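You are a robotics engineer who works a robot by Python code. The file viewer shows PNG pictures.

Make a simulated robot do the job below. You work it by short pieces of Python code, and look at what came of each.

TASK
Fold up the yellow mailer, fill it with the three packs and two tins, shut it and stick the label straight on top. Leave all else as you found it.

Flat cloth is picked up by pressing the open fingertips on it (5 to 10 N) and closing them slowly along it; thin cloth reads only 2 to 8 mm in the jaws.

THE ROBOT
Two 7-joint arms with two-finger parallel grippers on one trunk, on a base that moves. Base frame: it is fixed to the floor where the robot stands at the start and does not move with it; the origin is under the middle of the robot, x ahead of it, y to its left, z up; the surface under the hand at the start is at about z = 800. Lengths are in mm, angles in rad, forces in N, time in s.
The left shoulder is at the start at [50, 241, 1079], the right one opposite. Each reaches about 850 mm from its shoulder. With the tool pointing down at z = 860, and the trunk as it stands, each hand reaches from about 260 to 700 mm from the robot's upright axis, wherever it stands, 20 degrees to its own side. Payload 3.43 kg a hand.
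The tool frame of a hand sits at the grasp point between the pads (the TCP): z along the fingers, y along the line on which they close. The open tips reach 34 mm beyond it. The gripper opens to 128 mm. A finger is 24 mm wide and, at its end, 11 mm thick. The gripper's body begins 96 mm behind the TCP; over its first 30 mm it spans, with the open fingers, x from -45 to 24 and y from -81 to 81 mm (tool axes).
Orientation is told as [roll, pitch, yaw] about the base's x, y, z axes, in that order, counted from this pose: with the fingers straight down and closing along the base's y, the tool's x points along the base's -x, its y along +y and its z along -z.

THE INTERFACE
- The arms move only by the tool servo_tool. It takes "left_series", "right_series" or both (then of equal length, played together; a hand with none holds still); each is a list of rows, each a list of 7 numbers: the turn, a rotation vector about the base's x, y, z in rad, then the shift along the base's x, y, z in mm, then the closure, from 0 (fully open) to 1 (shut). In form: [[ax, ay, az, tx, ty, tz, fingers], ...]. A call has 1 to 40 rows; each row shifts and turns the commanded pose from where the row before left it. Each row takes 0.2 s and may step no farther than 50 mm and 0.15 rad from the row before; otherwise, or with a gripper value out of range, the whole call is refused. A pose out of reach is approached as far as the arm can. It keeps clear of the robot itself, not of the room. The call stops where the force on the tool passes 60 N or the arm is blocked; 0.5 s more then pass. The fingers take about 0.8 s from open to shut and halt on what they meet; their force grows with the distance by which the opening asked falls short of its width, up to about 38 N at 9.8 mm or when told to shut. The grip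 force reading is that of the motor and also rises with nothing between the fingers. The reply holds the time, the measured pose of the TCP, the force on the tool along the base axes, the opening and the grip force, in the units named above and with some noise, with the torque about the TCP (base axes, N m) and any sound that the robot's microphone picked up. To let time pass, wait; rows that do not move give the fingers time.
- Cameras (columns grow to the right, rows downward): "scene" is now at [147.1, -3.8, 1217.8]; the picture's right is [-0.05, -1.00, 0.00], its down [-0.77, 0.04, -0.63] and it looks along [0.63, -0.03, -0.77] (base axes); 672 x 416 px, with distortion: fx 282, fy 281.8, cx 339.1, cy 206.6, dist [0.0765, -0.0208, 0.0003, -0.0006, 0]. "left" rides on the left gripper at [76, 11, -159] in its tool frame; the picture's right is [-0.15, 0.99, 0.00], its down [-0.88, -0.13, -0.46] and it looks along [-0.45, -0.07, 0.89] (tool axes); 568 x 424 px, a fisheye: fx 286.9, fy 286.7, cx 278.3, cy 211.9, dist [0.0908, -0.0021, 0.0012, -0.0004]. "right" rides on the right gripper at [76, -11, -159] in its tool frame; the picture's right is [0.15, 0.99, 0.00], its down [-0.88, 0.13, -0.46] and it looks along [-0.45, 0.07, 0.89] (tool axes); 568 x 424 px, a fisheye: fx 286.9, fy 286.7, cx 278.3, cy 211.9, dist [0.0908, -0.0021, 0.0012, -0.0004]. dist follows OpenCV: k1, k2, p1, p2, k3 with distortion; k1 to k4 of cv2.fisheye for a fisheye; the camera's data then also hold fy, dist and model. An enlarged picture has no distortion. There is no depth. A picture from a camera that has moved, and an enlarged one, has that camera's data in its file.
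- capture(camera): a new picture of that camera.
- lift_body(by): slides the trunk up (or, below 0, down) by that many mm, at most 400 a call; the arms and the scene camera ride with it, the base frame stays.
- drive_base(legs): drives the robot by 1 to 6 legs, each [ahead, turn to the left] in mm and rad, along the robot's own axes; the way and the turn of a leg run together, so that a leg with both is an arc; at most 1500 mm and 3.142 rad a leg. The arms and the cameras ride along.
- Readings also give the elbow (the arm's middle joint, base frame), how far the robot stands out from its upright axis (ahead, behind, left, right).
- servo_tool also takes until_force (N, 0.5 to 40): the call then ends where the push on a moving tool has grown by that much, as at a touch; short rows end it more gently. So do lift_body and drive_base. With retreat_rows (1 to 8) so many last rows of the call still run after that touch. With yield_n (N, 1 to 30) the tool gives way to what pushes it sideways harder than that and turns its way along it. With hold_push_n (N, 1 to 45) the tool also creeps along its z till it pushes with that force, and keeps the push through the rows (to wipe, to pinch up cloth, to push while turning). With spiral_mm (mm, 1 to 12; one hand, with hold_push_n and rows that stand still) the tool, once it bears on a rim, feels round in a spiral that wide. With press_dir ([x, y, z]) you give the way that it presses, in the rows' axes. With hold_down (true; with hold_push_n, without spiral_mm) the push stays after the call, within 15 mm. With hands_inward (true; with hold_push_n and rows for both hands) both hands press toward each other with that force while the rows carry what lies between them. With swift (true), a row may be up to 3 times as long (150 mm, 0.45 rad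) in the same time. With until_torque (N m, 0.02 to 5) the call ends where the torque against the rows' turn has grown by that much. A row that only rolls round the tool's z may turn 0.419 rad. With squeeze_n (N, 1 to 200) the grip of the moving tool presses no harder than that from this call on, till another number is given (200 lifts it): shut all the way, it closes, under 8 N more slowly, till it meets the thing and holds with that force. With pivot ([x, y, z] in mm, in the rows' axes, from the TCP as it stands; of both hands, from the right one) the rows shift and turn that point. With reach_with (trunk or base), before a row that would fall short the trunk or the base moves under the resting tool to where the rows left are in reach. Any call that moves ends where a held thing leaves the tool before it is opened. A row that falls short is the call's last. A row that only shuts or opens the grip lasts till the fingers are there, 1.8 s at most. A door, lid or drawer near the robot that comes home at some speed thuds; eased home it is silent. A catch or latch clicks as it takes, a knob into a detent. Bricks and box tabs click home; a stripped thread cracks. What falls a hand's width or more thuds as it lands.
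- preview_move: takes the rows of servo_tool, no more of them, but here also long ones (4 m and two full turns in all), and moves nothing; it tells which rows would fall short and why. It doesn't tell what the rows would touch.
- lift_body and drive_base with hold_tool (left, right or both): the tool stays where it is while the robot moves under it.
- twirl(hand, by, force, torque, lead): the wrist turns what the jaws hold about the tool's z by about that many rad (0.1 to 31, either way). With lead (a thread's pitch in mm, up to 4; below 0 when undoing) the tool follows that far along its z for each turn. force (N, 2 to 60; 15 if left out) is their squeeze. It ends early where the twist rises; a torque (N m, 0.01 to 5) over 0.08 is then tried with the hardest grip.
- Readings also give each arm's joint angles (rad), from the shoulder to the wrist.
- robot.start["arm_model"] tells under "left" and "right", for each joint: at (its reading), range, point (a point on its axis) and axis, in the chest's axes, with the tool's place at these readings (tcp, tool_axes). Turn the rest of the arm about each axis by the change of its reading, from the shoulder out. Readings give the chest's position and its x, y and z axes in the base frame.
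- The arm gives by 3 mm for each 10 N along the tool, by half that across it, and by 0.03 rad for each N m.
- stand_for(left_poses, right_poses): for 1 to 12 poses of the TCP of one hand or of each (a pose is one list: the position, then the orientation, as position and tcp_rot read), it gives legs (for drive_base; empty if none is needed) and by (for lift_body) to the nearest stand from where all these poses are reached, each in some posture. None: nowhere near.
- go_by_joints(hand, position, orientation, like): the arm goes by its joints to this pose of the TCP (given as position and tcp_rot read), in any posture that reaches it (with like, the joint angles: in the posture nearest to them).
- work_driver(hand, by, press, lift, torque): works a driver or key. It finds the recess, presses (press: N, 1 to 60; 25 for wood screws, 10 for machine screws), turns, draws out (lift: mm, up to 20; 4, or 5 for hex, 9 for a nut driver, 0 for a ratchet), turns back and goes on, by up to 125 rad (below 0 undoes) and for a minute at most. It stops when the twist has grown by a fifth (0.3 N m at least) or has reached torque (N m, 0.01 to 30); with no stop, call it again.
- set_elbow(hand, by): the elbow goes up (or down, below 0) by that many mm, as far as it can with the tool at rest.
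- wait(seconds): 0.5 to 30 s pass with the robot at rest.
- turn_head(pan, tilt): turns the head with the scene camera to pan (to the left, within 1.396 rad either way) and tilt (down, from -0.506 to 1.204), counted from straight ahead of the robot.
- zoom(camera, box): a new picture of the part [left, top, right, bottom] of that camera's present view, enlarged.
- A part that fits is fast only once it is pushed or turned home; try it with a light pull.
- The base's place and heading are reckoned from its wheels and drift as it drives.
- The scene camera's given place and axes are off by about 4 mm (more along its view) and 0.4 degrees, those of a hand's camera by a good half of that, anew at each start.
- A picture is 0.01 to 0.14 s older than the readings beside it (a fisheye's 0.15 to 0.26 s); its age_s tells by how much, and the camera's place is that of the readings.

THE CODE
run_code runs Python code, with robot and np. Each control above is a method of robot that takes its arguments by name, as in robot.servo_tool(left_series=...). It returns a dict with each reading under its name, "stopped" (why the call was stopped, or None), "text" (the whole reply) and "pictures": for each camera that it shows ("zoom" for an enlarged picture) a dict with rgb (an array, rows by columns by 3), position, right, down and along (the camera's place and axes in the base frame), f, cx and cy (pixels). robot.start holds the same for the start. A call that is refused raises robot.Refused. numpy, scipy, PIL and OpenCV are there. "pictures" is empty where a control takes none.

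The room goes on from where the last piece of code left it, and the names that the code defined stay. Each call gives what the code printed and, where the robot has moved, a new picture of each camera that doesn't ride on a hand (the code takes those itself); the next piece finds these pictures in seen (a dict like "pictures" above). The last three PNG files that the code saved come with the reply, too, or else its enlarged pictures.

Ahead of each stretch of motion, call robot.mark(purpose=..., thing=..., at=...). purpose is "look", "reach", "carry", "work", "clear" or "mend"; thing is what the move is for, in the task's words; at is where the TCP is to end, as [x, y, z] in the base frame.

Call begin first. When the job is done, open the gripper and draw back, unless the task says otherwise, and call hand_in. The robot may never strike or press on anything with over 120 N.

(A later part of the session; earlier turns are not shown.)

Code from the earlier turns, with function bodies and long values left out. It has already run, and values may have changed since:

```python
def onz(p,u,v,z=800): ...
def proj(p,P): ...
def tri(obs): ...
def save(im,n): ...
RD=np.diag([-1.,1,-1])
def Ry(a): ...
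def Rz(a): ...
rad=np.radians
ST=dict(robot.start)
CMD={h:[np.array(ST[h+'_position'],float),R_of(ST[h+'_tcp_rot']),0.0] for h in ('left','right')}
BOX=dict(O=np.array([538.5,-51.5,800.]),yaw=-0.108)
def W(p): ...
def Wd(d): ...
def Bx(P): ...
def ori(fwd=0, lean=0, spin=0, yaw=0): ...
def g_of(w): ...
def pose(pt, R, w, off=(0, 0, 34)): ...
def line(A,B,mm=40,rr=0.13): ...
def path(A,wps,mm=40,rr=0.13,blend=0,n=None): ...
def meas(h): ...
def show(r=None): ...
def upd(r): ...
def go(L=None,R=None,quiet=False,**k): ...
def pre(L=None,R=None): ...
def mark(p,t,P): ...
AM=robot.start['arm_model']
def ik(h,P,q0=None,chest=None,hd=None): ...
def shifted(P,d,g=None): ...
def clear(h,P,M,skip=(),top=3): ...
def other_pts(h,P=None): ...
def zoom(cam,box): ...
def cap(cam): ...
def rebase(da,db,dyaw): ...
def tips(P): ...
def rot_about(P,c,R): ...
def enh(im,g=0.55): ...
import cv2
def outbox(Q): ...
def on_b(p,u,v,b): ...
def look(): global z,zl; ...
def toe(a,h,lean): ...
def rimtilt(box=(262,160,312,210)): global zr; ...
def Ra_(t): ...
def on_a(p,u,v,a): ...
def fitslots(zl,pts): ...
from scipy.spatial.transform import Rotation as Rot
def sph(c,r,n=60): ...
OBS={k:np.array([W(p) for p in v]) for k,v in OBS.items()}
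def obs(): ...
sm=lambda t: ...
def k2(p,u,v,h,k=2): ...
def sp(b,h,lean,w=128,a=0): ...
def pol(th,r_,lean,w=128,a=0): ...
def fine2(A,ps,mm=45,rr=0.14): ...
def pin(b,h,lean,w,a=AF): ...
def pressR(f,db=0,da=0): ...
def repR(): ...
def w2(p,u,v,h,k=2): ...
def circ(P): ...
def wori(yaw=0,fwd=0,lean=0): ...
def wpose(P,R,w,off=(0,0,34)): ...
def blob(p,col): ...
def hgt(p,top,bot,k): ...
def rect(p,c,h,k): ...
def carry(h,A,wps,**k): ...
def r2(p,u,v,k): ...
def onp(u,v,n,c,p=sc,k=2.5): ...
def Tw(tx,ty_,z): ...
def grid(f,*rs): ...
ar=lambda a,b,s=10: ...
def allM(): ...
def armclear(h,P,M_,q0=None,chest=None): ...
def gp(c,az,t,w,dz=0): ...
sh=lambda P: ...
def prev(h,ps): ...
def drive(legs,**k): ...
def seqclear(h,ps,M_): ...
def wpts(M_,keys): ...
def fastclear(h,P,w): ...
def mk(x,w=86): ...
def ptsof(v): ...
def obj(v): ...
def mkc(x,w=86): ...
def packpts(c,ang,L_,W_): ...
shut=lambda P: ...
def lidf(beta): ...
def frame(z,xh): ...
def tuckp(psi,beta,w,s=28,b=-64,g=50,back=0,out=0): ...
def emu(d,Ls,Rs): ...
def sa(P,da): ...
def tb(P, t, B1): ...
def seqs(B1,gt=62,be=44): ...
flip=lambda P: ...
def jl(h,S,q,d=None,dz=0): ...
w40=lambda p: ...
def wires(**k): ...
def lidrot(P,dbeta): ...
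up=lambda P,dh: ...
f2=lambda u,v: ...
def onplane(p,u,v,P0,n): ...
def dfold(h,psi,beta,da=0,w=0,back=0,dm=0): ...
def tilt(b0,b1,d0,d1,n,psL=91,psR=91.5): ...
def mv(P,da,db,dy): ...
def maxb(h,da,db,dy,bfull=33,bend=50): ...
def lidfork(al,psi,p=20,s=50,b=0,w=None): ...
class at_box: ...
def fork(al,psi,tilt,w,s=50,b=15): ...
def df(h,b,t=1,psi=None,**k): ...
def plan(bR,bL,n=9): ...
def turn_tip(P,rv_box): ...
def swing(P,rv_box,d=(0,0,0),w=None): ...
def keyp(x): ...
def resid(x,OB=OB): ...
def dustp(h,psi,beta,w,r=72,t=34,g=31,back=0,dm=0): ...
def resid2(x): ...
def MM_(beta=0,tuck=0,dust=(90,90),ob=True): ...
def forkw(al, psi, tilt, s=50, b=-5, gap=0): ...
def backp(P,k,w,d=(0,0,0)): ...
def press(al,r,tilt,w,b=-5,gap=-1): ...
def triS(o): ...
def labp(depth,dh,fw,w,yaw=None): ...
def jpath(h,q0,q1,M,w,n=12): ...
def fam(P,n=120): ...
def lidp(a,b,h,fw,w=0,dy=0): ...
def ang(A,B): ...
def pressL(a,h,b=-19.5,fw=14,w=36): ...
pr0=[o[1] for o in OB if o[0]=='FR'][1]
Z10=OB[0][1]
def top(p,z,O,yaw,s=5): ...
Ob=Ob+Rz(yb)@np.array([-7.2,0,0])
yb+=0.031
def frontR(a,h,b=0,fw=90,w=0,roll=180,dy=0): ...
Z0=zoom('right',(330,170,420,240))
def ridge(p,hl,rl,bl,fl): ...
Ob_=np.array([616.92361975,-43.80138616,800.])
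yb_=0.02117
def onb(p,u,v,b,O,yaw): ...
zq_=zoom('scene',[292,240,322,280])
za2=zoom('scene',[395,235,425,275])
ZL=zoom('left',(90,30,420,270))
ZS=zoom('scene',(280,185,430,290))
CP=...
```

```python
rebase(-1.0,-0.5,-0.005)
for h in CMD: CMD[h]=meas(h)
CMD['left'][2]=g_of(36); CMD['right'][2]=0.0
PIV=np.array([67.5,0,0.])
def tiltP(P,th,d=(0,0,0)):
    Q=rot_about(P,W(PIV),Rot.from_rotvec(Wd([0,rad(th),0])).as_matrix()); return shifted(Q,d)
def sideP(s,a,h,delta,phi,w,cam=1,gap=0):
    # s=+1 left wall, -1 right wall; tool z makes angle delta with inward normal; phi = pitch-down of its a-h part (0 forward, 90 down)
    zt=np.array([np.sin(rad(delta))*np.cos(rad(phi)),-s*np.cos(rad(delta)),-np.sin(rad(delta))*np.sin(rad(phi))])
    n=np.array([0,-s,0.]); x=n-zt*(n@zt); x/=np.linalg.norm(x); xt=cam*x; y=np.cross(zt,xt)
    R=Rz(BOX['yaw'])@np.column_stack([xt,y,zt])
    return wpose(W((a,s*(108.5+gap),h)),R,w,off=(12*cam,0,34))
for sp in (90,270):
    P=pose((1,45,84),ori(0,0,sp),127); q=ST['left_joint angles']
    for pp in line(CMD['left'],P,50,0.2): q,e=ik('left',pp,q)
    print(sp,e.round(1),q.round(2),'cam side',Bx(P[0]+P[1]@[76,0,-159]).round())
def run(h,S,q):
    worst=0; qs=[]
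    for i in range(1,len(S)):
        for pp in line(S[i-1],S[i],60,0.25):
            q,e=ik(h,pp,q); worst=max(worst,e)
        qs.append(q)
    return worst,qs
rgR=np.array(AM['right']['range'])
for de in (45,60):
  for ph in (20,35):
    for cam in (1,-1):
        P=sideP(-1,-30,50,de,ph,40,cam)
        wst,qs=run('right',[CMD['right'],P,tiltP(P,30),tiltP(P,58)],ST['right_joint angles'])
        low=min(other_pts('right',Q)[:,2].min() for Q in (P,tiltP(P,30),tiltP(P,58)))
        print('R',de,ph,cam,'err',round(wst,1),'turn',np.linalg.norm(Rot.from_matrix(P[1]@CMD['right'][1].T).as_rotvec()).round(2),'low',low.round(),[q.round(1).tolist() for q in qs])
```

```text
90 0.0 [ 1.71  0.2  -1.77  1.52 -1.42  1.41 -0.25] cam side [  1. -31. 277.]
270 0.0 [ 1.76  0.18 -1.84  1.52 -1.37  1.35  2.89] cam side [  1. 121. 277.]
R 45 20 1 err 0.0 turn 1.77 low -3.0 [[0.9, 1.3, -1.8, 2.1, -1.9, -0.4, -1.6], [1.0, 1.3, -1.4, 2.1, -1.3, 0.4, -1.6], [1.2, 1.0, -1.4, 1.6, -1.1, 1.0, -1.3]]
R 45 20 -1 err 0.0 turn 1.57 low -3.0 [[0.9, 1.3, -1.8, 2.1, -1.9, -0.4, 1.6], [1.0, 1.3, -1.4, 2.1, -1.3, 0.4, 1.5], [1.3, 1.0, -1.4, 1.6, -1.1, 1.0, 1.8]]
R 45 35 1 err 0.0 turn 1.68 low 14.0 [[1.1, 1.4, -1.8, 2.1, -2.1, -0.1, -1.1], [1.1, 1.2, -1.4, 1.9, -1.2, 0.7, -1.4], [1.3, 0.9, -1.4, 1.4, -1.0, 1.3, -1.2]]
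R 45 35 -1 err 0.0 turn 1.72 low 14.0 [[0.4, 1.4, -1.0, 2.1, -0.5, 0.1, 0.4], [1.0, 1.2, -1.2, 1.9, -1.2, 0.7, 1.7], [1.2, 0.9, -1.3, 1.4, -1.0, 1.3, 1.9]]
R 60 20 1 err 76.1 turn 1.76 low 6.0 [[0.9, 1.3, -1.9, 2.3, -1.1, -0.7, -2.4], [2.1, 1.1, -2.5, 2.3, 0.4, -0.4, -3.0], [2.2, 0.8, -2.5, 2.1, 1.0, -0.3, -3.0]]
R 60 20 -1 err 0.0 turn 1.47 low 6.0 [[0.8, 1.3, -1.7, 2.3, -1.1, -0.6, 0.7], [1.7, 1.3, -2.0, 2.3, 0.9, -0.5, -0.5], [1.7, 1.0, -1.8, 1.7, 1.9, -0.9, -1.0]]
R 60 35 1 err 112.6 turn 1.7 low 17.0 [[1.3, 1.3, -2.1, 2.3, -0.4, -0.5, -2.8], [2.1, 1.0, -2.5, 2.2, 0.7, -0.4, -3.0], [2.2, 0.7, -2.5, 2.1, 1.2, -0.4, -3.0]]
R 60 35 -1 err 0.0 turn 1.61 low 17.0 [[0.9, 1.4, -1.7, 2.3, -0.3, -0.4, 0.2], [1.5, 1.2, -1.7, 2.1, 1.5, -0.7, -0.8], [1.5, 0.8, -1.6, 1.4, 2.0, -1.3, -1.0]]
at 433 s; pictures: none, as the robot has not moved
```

```python
M=MM_(87.5,89); 
def spanL(a,h,w=122,b=48,fw=0): return pose((a,b,h),ori(fw,0,90),w)
def pinchR(a,h,gap=0,w=0):
    R=Rz(BOX['yaw']+rad(32))@Ry(-rad(76))@Rz(rad(192))@RD
    # corner of the closed fingers that is nearest the wall
    cs=[np.array([x,y,34.]) for x in (-12,12) for y in (-11,11)]
    c=max(cs,key=lambda c:(R@c)@Wd([0,1,0])); return wpose(W((a,-108.5-gap,h)),R,w,off=c)
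def pinchL(a,h,gap=0,w=0):
    R=ori(8,-28,90,yaw=-8)
    cs=[np.array([x,y,34.]) for x in (-12,12) for y in (-11,11)]
    c=max(cs,key=lambda c:(R@c)@Wd([0,-1,0])); return wpose(W((a,108.5+gap,h)),R,w,off=c)
PA,PH=-50,56
def arc(th):
    v=Ry(rad(th))@(np.array([PA,0,PH])-PIV)+PIV; return v[0],v[2]
print([np.round(arc(t)).tolist() for t in (0,20,40,57)])
for f,h in ((pinchR,'right'),(pinchL,'left')):
    P=f(PA,PH); cs=[np.array([x,y,34.]) for x in (-12,12) for y in (-11,11)]
    print(h,[Bx(P[0]+P[1]@c).round(1).tolist() for c in cs],'TCP',Bx(P[0]).round(),'low',other_pts(h,P)[:,2].min().round(),clear(h,P,M))
Ls=path(CMD['left'],[pose((-19,-12,103),ori(12,0,170),50),pose((-8,36,108),ori(2,0,102),116),spanL(-5,96)],mm=30,rr=0.145,blend=12)
Rs=path(CMD['right'],[pinchR(-30,100,gap=75,w=50),pinchR(PA,PH+2,gap=14)],mm=30,rr=0.1,blend=30)
print(len(Ls),len(Rs))
n=max(len(Ls),len(Rs)); Ls+=[Ls[-1]]*(n-len(Ls)); Rs+=[Rs[-1]]*(n-len(Rs))
print([clear('left',P,M,top=1)[0] for P in Ls]); print([clear('right',P,M,top=1)[0] for P in Rs])
print([clear('left',a,{'oth':other_pts('right',b)},top=1)[0][0] for a,b in zip(Ls,Rs)])
r=pre(Ls+[Ls[-1],pinchL(PA,130,gap=10)]+[pinchL(*arc(t)) for t in (0,20,40,57)],Rs+[Rs[-1]]*2+[pinchR(*arc(t)) for t in (0,20,40,57)])
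q=jl('right',[CMD['right']]+[pinchR(*arc(t)) for t in (0,20,40,57)],ST['right_joint angles'])
q=jl('left',[CMD['left'],Ls[-1]]+[pinchL(*arc(t)) for t in (0,20,40,57)],ST['left_joint angles'])
seqclear('left',[Ls[-1],pinchL(*arc(0))],obs())
```

```text
[[-50.0, 56.0], [-24.0, 93.0], [13.0, 118.0], [50.0, 129.0]]
right [[-52.2, -115.7, 33.2], [-39.8, -133.4, 37.7], [-50.0, -108.5, 56.0], [-37.7, -126.2, 60.4]] TCP [ -73. -138.   55.] low 33.0 [(2, 'o-1', 'tip-'), (7, 'i-1', 'tip-'), (11, 'o-1', 'tip+')]
left [[-47.1, 129.5, 44.7], [-68.8, 131.1, 42.0], [-50.0, 108.5, 56.0], [-71.8, 110.1, 53.3]] TCP [-62. 136.  79.] low 42.0 [(2, 'o1', 'tip-'), (3, 'o1', 'tip+'), (6, 'f', 'tip+')]
11 9
[(12, 'lid', 'tip+'), (14, 'lid', 'tip+'), (15, 'lid', 'tip+'), (15, 'lid', 'tip+'), (16, 'lid', 'tip+'), (16, 'lid', 'tip+'), (17, 'lid', 'tip+'), (19, 'lid', 'tip+'), (19, 'lid', 'tip+'), (17, 'lid', 'tip+'), (12, 'lid', 'tip+')]
[(76, 'i-1', 'tip-'), (70, 'i-1', 'tip-'), (66, 'i-1', 'tip-'), (64, 'i-1', 'tip-'), (62, 'i-1', 'tip-'), (57, 'i-1', 'tip-'), (45, 'i-1', 'tip-'), (30, 'o-1', 'tip-'), (15, 'o-1', 'tip-'), (15, 'o-1', 'tip-'), (15, 'o-1', 'tip-')]
[112, 117, 119, 123, 127, 130, 131, 131, 134, 149, 163]
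every row is in reach
  1 0.0 [ 0.87  1.47 -1.78  2.25 -1.17 -0.91 -0.58] [ 305. -349.  944.] [ 169. -546. 1126.]
  2 0.0 [ 0.82  1.32 -1.89  2.26 -1.28 -0.72 -1.16] [ 278. -308.  912.] [ 198. -535. 1092.]
  3 0.0 [ 0.93  1.36 -1.84  2.32 -1.1  -0.62 -1.24] [ 304. -307.  949.] [ 196. -538. 1108.]
  4 0.0 [ 1.05  1.34 -1.79  2.29 -0.91 -0.53 -1.32] [ 341. -306.  975.] [ 207. -537. 1113.]
  5 0.0 [ 1.13  1.29 -1.77  2.21 -0.78 -0.46 -1.35] [ 378. -305.  985.] [ 227. -531. 1113.]
  1 0.0 [ 1.81  0.01 -1.84  1.66 -1.61  1.32  1.68] [ 451.  -63. 1151.] [ 435.  227. 1229.]
  2 0.0 [ 1.73  0.21 -1.75  1.55 -1.41  1.43 -0.23] [ 531.    7. 1166.] [ 436.  290. 1206.]
  3 0.0 [ 1.51  0.92 -1.77  2.13 -1.64  0.88 -0.46] [ 451.  207. 1085.] [ 336.  477. 1146.]
  4 0.0 [ 1.57  0.9  -1.71  2.06 -1.5   0.96 -0.53] [ 477.  207. 1122.] [ 342.  473. 1160.]
  5 0.0 [ 1.61  0.84 -1.66  1.91 -1.39  1.03 -0.63] [ 515.  208. 1148.] [ 353.  461. 1168.]
  6 0.0 [ 1.61  0.78 -1.63  1.76 -1.33  1.07 -0.73] [ 552.  209. 1158.] [ 367.  446. 1169.]
  [531.   4. 896.] e 0.0 [ 1.7   0.22 -1.72  1.55 -1.44  1.45 -0.22] el [ 437.  291. 1198.] [(243, 'shelf'), (252, 'reel')] [(204, 'shelf', 'hous')]
  [475.  75. 849.] e 0.0 [ 1.48  0.92 -1.74  2.13 -1.65  0.9  -0.46] el [ 334.  478. 1140.] [(206, 'reel'), (221, 'board')] [(144, 'board', 'tip-')]
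at 433 s; pictures: scene
```

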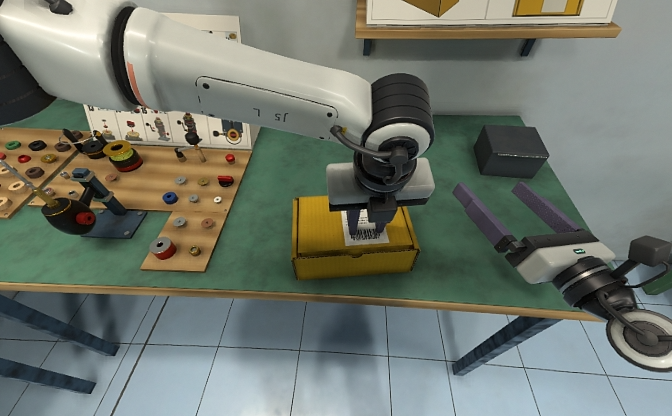

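```python
def pinchL(a,h,gap=0,w=0):
    R=ori(8,-28,90,yaw=-20)
    cs=[np.array([x,y,34.]) for x in (-12,12) for y in (-11,11)]
    c=max(cs,key=lambda c:(R@c)@Wd([0,-1,0])); return wpose(W((a,108.5+gap,h)),R,w,off=c)
P=pinchL(PA,PH); print([Bx(P[0]+P[1]@c).round(1).tolist() for c in cs])
Ls=Ls+[spanL(-5,90)]; Rs=Rs+[Rs[-1]]
mark('mend','lid of the yellow mailer',Ls[-1])
r=go(Ls,Rs); r=upd(robot.wait(seconds=0.5)); show(r); print(tips(meas('left')))
ZL=zoom('left',(110,60,450,330)); ZS=zoom('scene',(280,185,430,290))
save(cv2.resize(enh(ZL['rgb'],.7),None,fx=2,fy=2,interpolation=cv2.INTER_CUBIC),'a.png')
save(cv2.resize(enh(ZS['rgb'],.7),None,fx=2,fy=2,interpolation=cv2.INTER_CUBIC),'b.png')
r_=cap('right'); save(cv2.resize(enh(r_['rgb'],0.8),None,fx=2,fy=2,interpolation=cv2.INTER_CUBIC),'c.png')
```

```text
[[-42.8, 128.4, 44.7], [-63.7, 134.5, 42.0], [-50.0, 108.5, 56.0], [-71.0, 114.6, 53.3]]
t 436.3 stopped: None
  left tip(box) [-5.3 47.3 87.5] dcmd [-0.2 -0.7 -2.5] drot [-0.001  0.004  0.008] F(box) [0.3 0.5 0.5] M [0.02, -0.01, -0.07] w 122.0 gf 0.1
  right tip(box) [ -45.4 -136.6   47.9] dcmd [-0.5 -1.6 -1.1] drot [ 0.007  0.001 -0.004] F(box) [-0.4 -1.   0.1] M [-0.01, 0.04, 0.0] w 0.2 gf 29.8
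  | left joints allow a turn about the tool's z of: [2.793, -3.316]
  | right joints allow a turn about the tool's z of: [4.014, -1.92]
  | stops so far: 1, the hardest at 61 N
t 436.8 stopped: None
  left tip(box) [-5.3 47.2 87.6] dcmd [-0.2 -0.8 -2.4] drot [-0.001  0.004  0.01 ] F(box) [ 0.8  0.5 -0.2] M [0.01, -0.01, -0.04] w 122.0 gf 0.1
  right tip(box) [ -45.4 -136.6   47.8] dcmd [-0.5 -1.6 -1.2] drot [ 0.007  0.001 -0.004] F(box) [0. 0. 0.] M [-0.03, 0.01, -0.01] w 0.2 gf 29.5
  | stops so far: 1, the hardest at 61 N
[[56.0, 48.0, 87.0], [-66.0, 47.0, 88.0]]
at 437 s; pictures: scene, a.png, b.png, c.png
```

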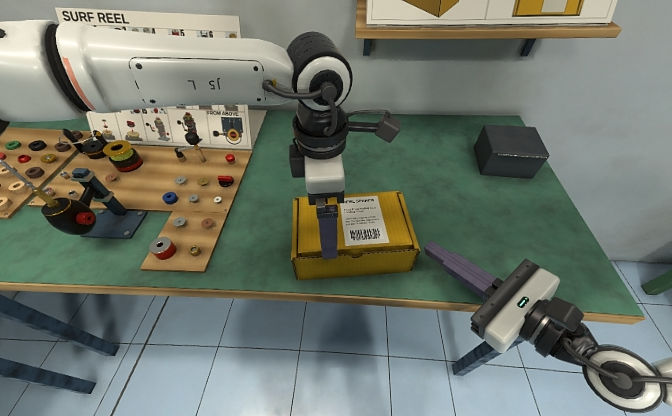

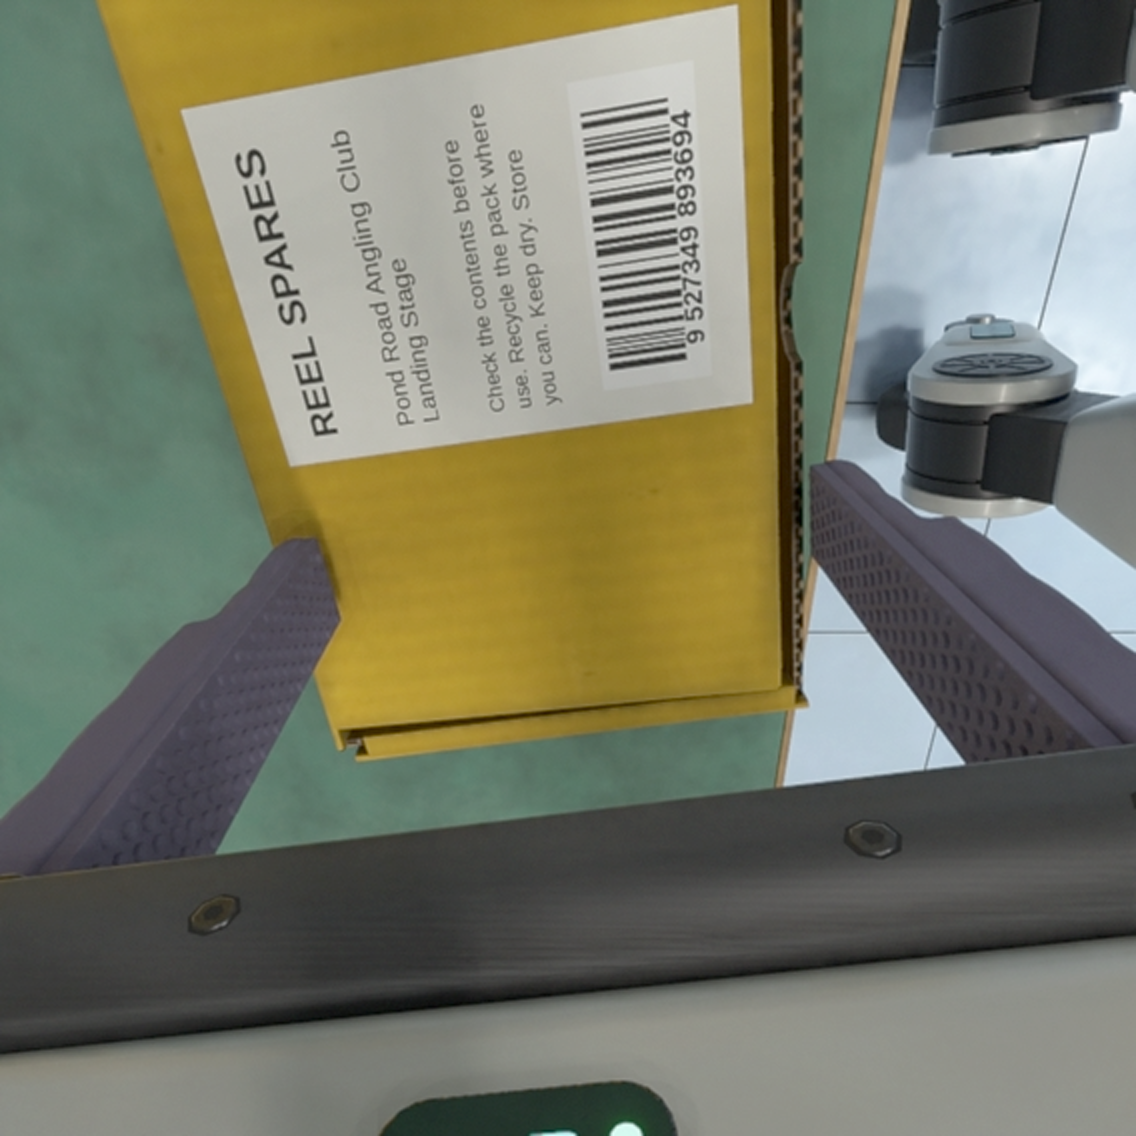

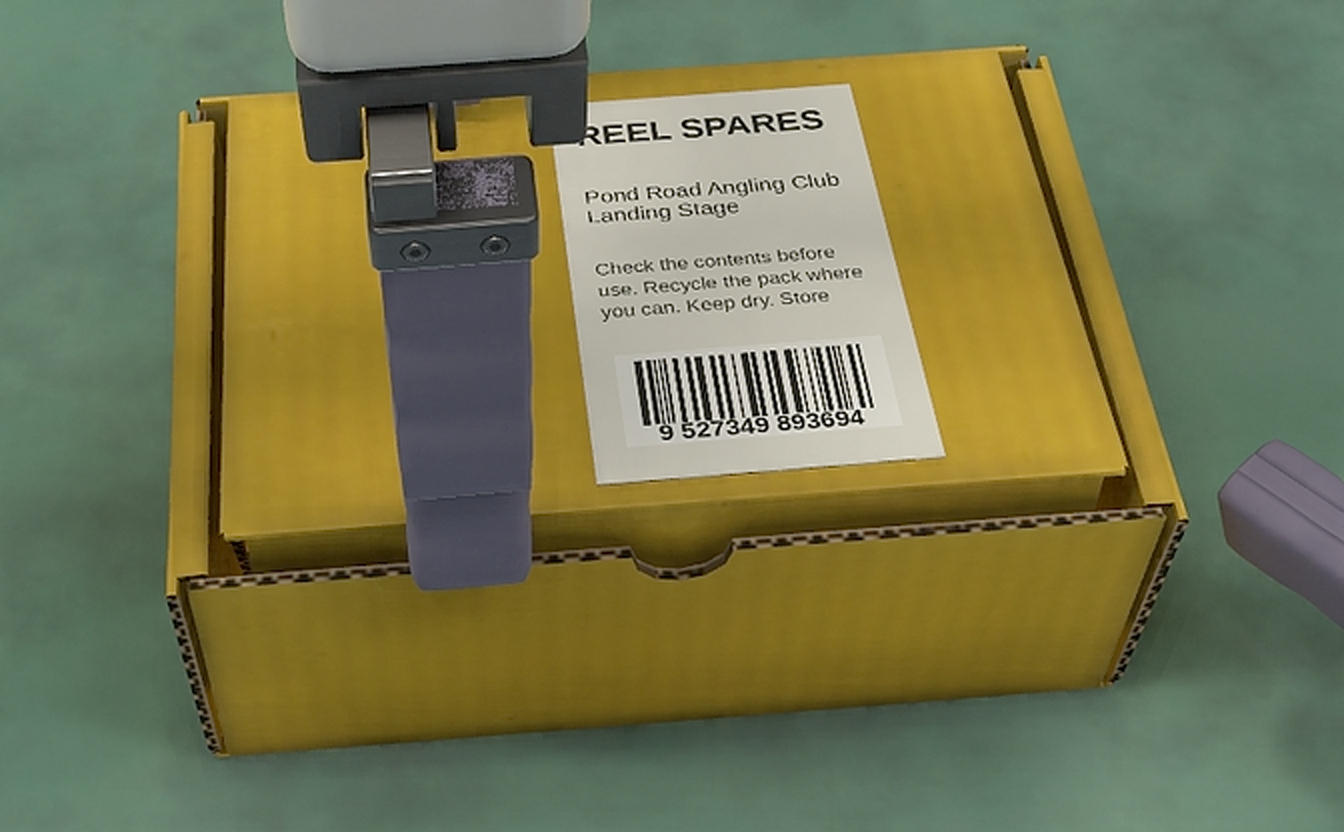

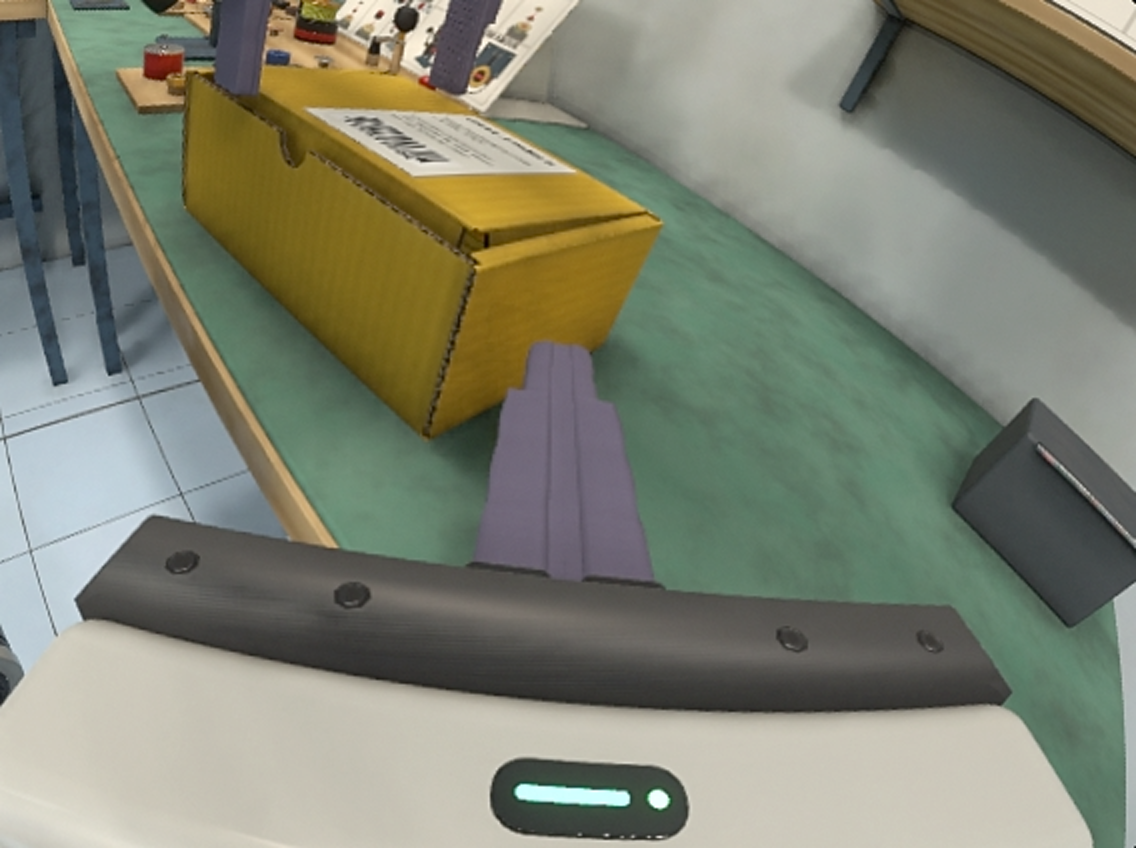

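```python
for k,(u,v,h) in {'ridge1':(777,470,85.3),'ridge2':(779,560,85.3),'pad1':(811,470,87.8),'pad2':(812,560,87.8),'fpad':(318,542,87.4),'back':(272,540,80.6)}.items(): print(k,k2(ZL,u,v,h))
CMD['left']=meas('left'); CMD['left'][2]=g_of(122)
mark('mend','lid of the yellow mailer',spanL(0,81,118,fw=1))
Ls=[spanL(-3,85,118,fw=0.6),spanL(-1,83.5,118,fw=1),spanL(0.3,83,118,fw=1)]
r=go(Ls)
r=go([spanL(0.3,h,118,fw=1) for h in (81.5,80,78.5,77)],until_force=9)
print(tips(meas('left')))
r=upd(robot.wait(seconds=0.5)); show(r)
ZL=zoom('left',(110,60,450,330)); ZR=zoom('right',(70,10,290,150))
save(cv2.resize(enh(ZL['rgb'],.7),None,fx=2,fy=2,interpolation=cv2.INTER_CUBIC),'a.png')
save(cv2.resize(enh(ZR['rgb'],.7),None,fx=2,fy=2,interpolation=cv2.INTER_CUBIC),'b.png')
```

```text
ridge1 [-59.8  33.8  85.3]
ridge2 [-59.9  57.7  85.3]
pad1 [-67.4  34.2  87.8]
pad2 [-67.6  57.7  87.8]
fpad [55.3 35.6 87.4]
back [69.5 35.6 80.6]
t 437.7 stopped: None
  left tip(box) [-0.1 47.5 85.5] dcmd [-0.4 -0.6  2.5] drot [ 0.002  0.002 -0.006] F(box) [-0.7  0.7  0. ] M [0.0, 0.04, -0.03] w 117.7 gf 0.1
  right tip(box) [ -45.5 -136.5   47.8] dcmd [-0.6 -1.5 -1.2] drot [ 0.007  0.001 -0.004] F(box) [-0.6  0.7  1.1] M [0.04, 0.02, 0.0] w 0.2 gf 29.9
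  | left joints allow a turn about the tool's z of: [2.618, -3.316]
  | stops so far: 1, the hardest at 61 N
t 438.8 stopped: None
  left tip(box) [-0.7 47.8 80.3] dcmd [-1.  -0.3  3.3] drot [ 0.001  0.    -0.006] F(box) [ 0.1 -1.4  3.7] M [-0.02, -0.01, -0.04] w 117.6 gf 0.1
  right tip(box) [ -45.6 -136.7   48. ] dcmd [-0.7 -1.7 -1. ] drot [ 0.007  0.001 -0.002] F(box) [ 0.2 -0.2  0.5] M [0.01, 0.02, -0.01] w 0.2 gf 29.6
  | left joints allow a turn about the tool's z of: [2.793, -3.665]
  | stops so far: 1, the hardest at 61 N
[[58.0, 47.0, 81.0], [-60.0, 48.0, 79.0]]
t 439.3 stopped: None
  left tip(box) [-0.7 47.8 80.3] dcmd [-1.  -0.3  3.3] drot [ 0.001  0.    -0.006] F(box) [-1.  -1.2  3. ] M [-0.03, -0.01, 0.01] w 117.6 gf 0.1
  right tip(box) [ -45.6 -136.7   47.8] dcmd [-0.7 -1.7 -1.2] drot [ 0.007  0.001 -0.002] F(box) [ 0.4 -0.3  0.2] M [0.01, 0.0, 0.0] w 0.2 gf 28.9
  | stops so far: 1, the hardest at 61 N
at 439 s; pictures: scene, a.png, b.png
```

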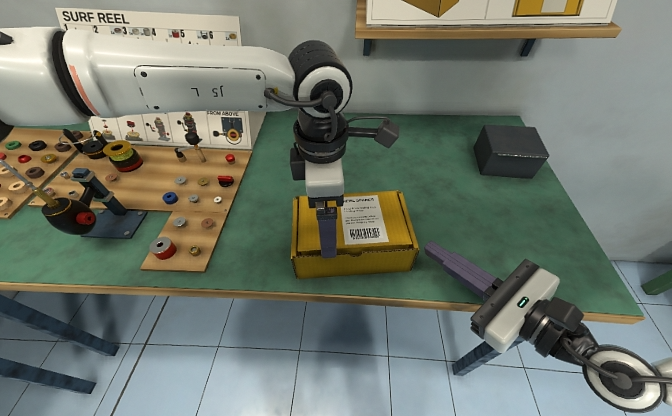

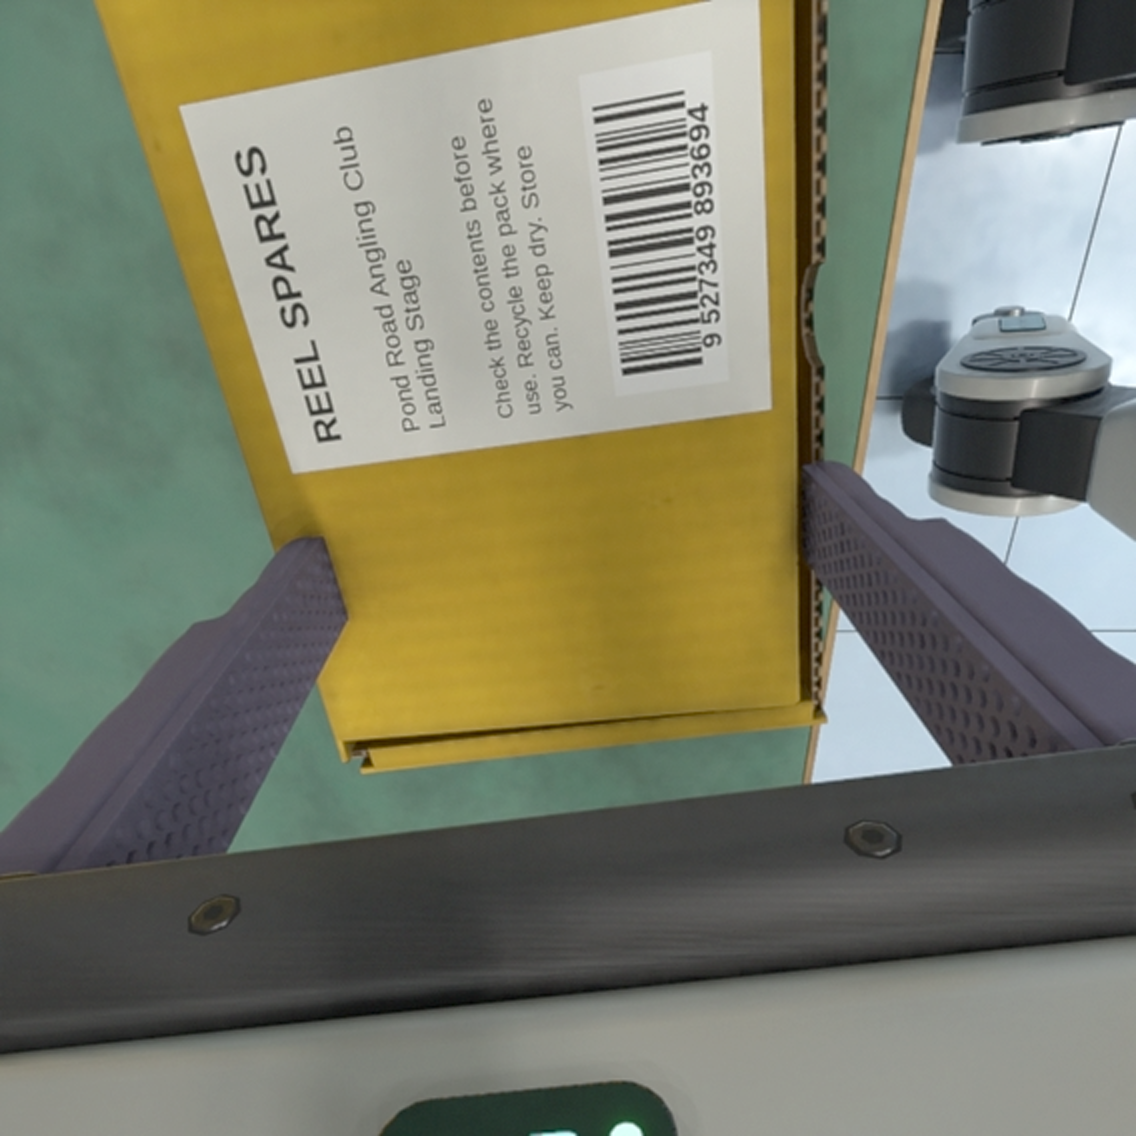

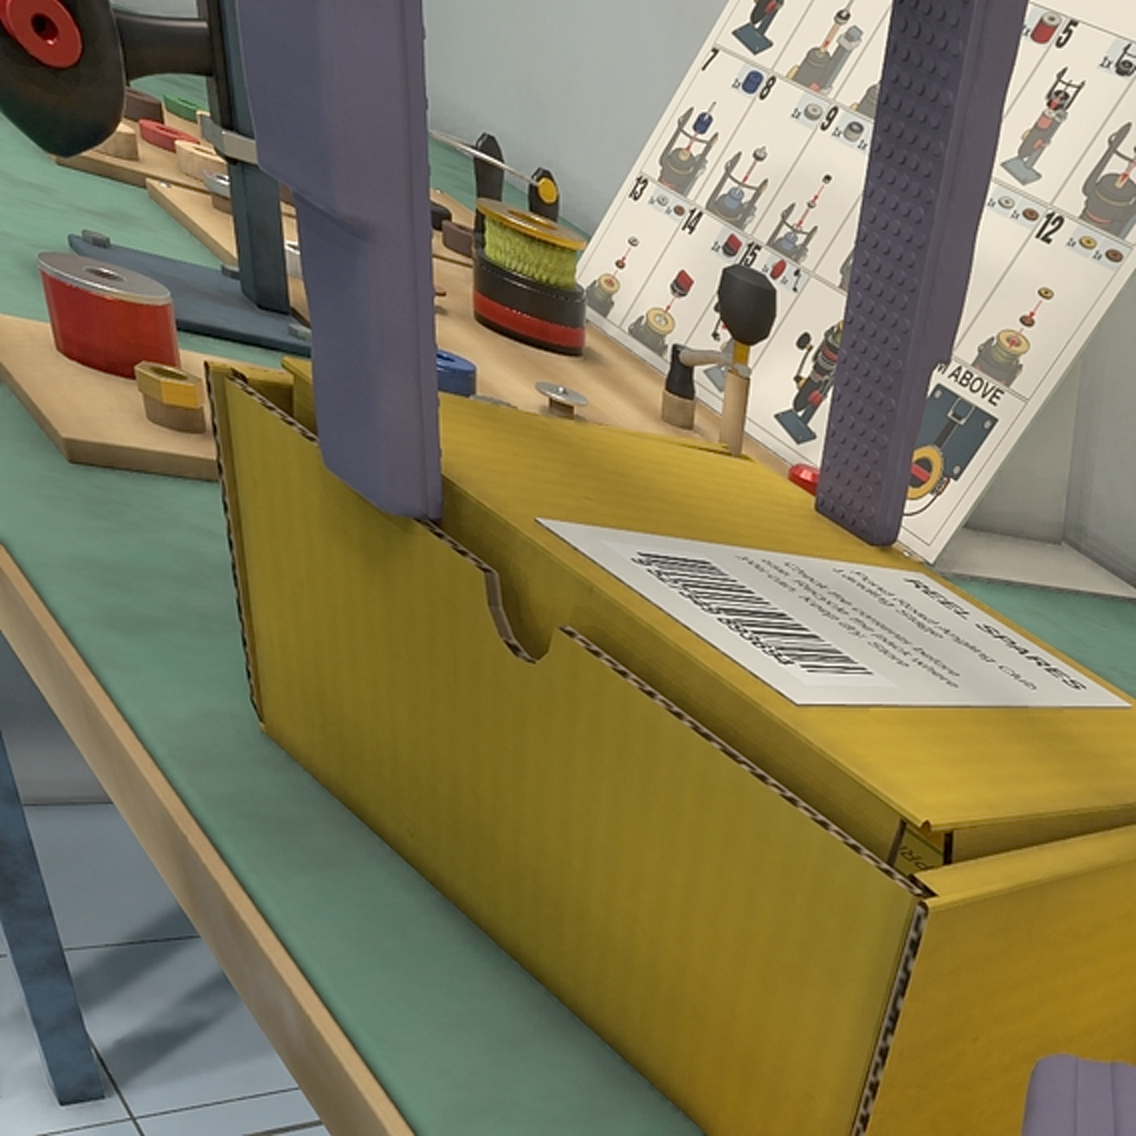

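```python
uv=proj(cap('right'),[onz(ZR,*f2(920,855),884).ravel()])[0]; print(uv)
Zk=zoom('right',(uv[0]-16,uv[1]-14,uv[0]+16,uv[1]+14))
save(cv2.resize(enh(Zk['rgb'],.5),None,fx=2,fy=2,interpolation=cv2.INTER_CUBIC),'a.png')
for h in (24,27,30): print(h,k2(ZR,912,858,h))
save(cv2.resize(enh(Z10['rgb'][220:340,180:420],.7),None,fx=5,fy=5,interpolation=cv2.INTER_CUBIC),'b.png')
```

```text
[236.96560018 121.54780719]
24 [ 32.2 -25.2  24. ]
27 [ 27.1 -29.   27. ]
30 [ 22.1 -32.9  30. ]
at 439 s; pictures: a.png, b.png
```

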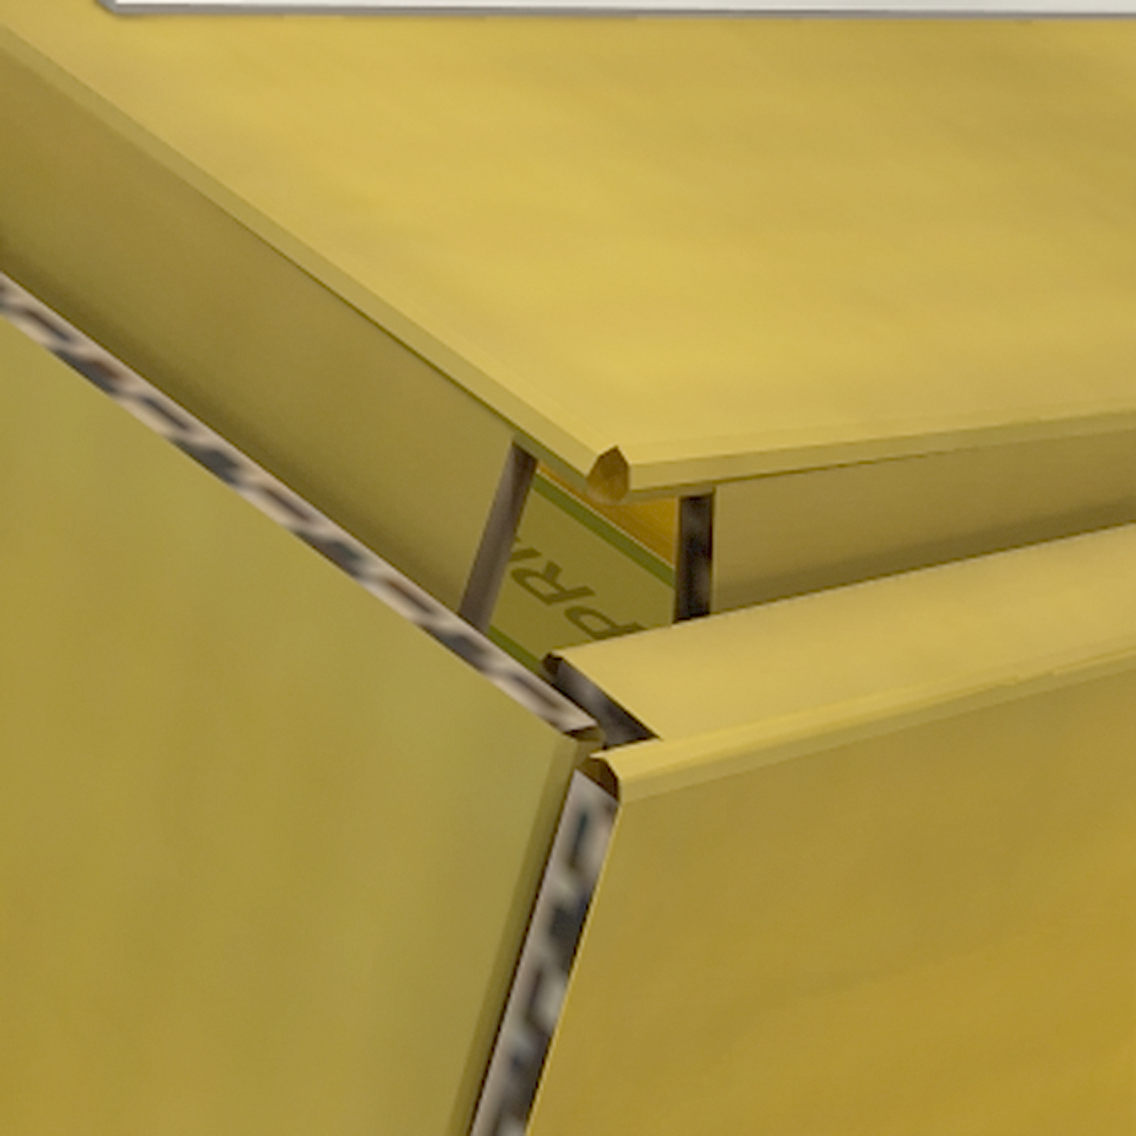

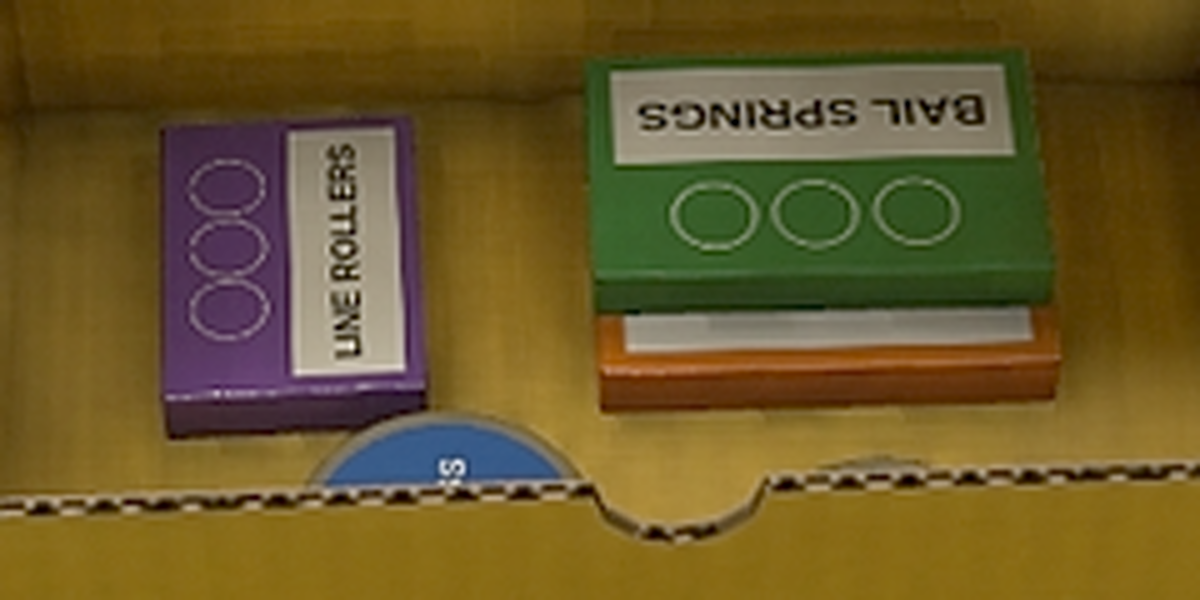

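```python
def z10(u,v): return ((u+.5)/5-.5+180,(v+.5)/5-.5+220)
def p0(u,v): return ((u+.5)/4-.5+40,(v+.5)/4-.5+20)
fr=lambda X:((X-Ob)@Rz(yb)).round(1)
for k,(a_,b_) in {'gBL':((587,60),(436,396)),'gBR':((1025,48),(586,528)),'gFL':((594,275),(333,474)),'gFR':((1054,262),(500,620)),'R':((775,112),(468,470))}.items():
    X,e=tri([(Z10,*z10(*a_)),(pr0,*p0(*b_))]); print(k,fr(X),e)
for k,(a_,b_) in {'FRcorner':((487,333),(438,912))}.items():
    X,e=tri([(Z10,*a_),(pr0,*p0(*b_))]); print(k,fr(X),e)
for h in (22,24,26,28):
    print(h,'edge',k2(Zk,540,473,h),k2(Zk,672,571,h),'R',k2(Zk,545,585,h),'band front',k2(Zk,500,630,h), 'Z10: edge',fr(onz(Z10,*z10(800,54),800+h).ravel()),'R',fr(onz(Z10,*z10(775,112),800+h).ravel()),'band front',fr(onz(Z10,*z10(800,160),800+h).ravel()))
print('corner',k2(Zk,600,760,80))
```

```text
gBL [50.2  7.1 20.4] [0.4, 0.4]
gBR [ 48.3 -61.2  22.8] [0.8, 0.8]
gFL [ 5.2  8.9 23.7] [1.2, 1.2]
gFR [  6.5 -61.2  20.8] [0.3, 0.3]
R [ 35.9 -20.7  24. ] [1.1, 1.1]
FRcorner [ -79.  -108.2   62.5] [1.5, 1.5]
22 edge [48.5 -8.6 22. ] [ 48.  -23.2  22. ] R [ 35.5 -21.6  22. ] band front [ 26.7 -25.4  22. ] Z10: edge [ 48.4 -26.5  22. ] R [ 36.5 -21.6  22. ] band front [ 26.7 -24.7  22. ]
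24 edge [ 44.9 -11.4  24. ] [ 44.4 -25.7  24. ] R [ 32.1 -24.2  24. ] band front [ 23.5 -27.9  24. ] Z10: edge [ 46.6 -26.2  24. ] R [ 34.8 -21.4  24. ] band front [ 25.  -24.4  24. ]
26 edge [ 41.4 -14.1  26. ] [ 40.9 -28.3  26. ] R [ 28.7 -26.7  26. ] band front [ 20.3 -30.4  26. ] Z10: edge [ 44.8 -26.   26. ] R [ 33.1 -21.1  26. ] band front [ 23.3 -24.2  26. ]
28 edge [ 37.9 -16.8  28. ] [ 37.4 -30.8  28. ] R [ 25.4 -29.3  28. ] band front [ 17.  -32.9  28. ] Z10: edge [ 43.1 -25.7  28. ] R [ 31.4 -20.9  28. ] band front [ 21.7 -23.9  28. ]
corner [ -70.6 -107.3   80. ]
at 439 s; pictures: none, as the robot has not moved
```

```python
CMD['left']=meas('left'); CMD['left'][2]=g_of(118)
C=CMD['left']; HP=W((68.5,48,80))
def rock(P,th,w): 
    Q=rot_about(P,HP,Rot.from_rotvec(Wd([0,rad(th),0])).as_matrix()); return [Q[0],Q[1],g_of(w)]
Ls=[rock(C,0,118)]*3+[rock(C,0,111)]*4+[rock(C,t,111) for t in (1,2,3,4,5,6)]
mark('mend','lid of the yellow mailer',Ls[-1])
r=go(Ls,hold_push_n=13,squeeze_n=6)
r=upd(robot.wait(seconds=0.5)); show(r); print(tips(meas('left')))
ZL=zoom('left',(110,60,450,330)); ZR=zoom('right',(70,10,290,150))
save(cv2.resize(enh(ZL['rgb'],.7),None,fx=2,fy=2,interpolation=cv2.INTER_CUBIC),'a.png')
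save(cv2.resize(enh(ZR['rgb'],.7),None,fx=2,fy=2,interpolation=cv2.INTER_CUBIC),'b.png')
```

```text
t 447.4 stopped: None
  left tip(box) [ 3.3 47.5 84.2] dcmd [0. 0. 0.] drot [0. 0. 0.] F(box) [-0.2 -0.2 13.3] M [0.0, -0.83, -0.06] w 111.6 gf 0.0
  right tip(box) [ -45.8 -136.2   48.1] dcmd [-0.9 -1.2 -0.8] drot [ 0.004  0.001 -0.004] F(box) [-0.5  0.6  0.1] M [-0.01, 0.01, 0.04] w 0.2 gf 29.7
  | left joints allow a turn about the tool's z of: [2.618, -3.665]
  | stops so far: 1, the hardest at 61 N
t 447.9 stopped: None
  left tip(box) [ 3.8 47.5 84.2] dcmd [ 0.5 -0.   0. ] drot [0.001 0.    0.004] F(box) [ 1.2  0.9 15.8] M [0.03, -0.9, 0.04] w 110.8 gf 0.1
  right tip(box) [ -45.9 -135.9   48.2] dcmd [-1.  -0.9 -0.7] drot [ 0.004  0.001 -0.004] F(box) [-0.2 -0.1 -0.2] M [0.0, 0.0, -0.01] w 0.2 gf 29.6
  | stops so far: 1, the hardest at 61 N
[[59.0, 47.0, 81.0], [-52.0, 48.0, 87.0]]
at 448 s; pictures: scene, a.png, b.png
```

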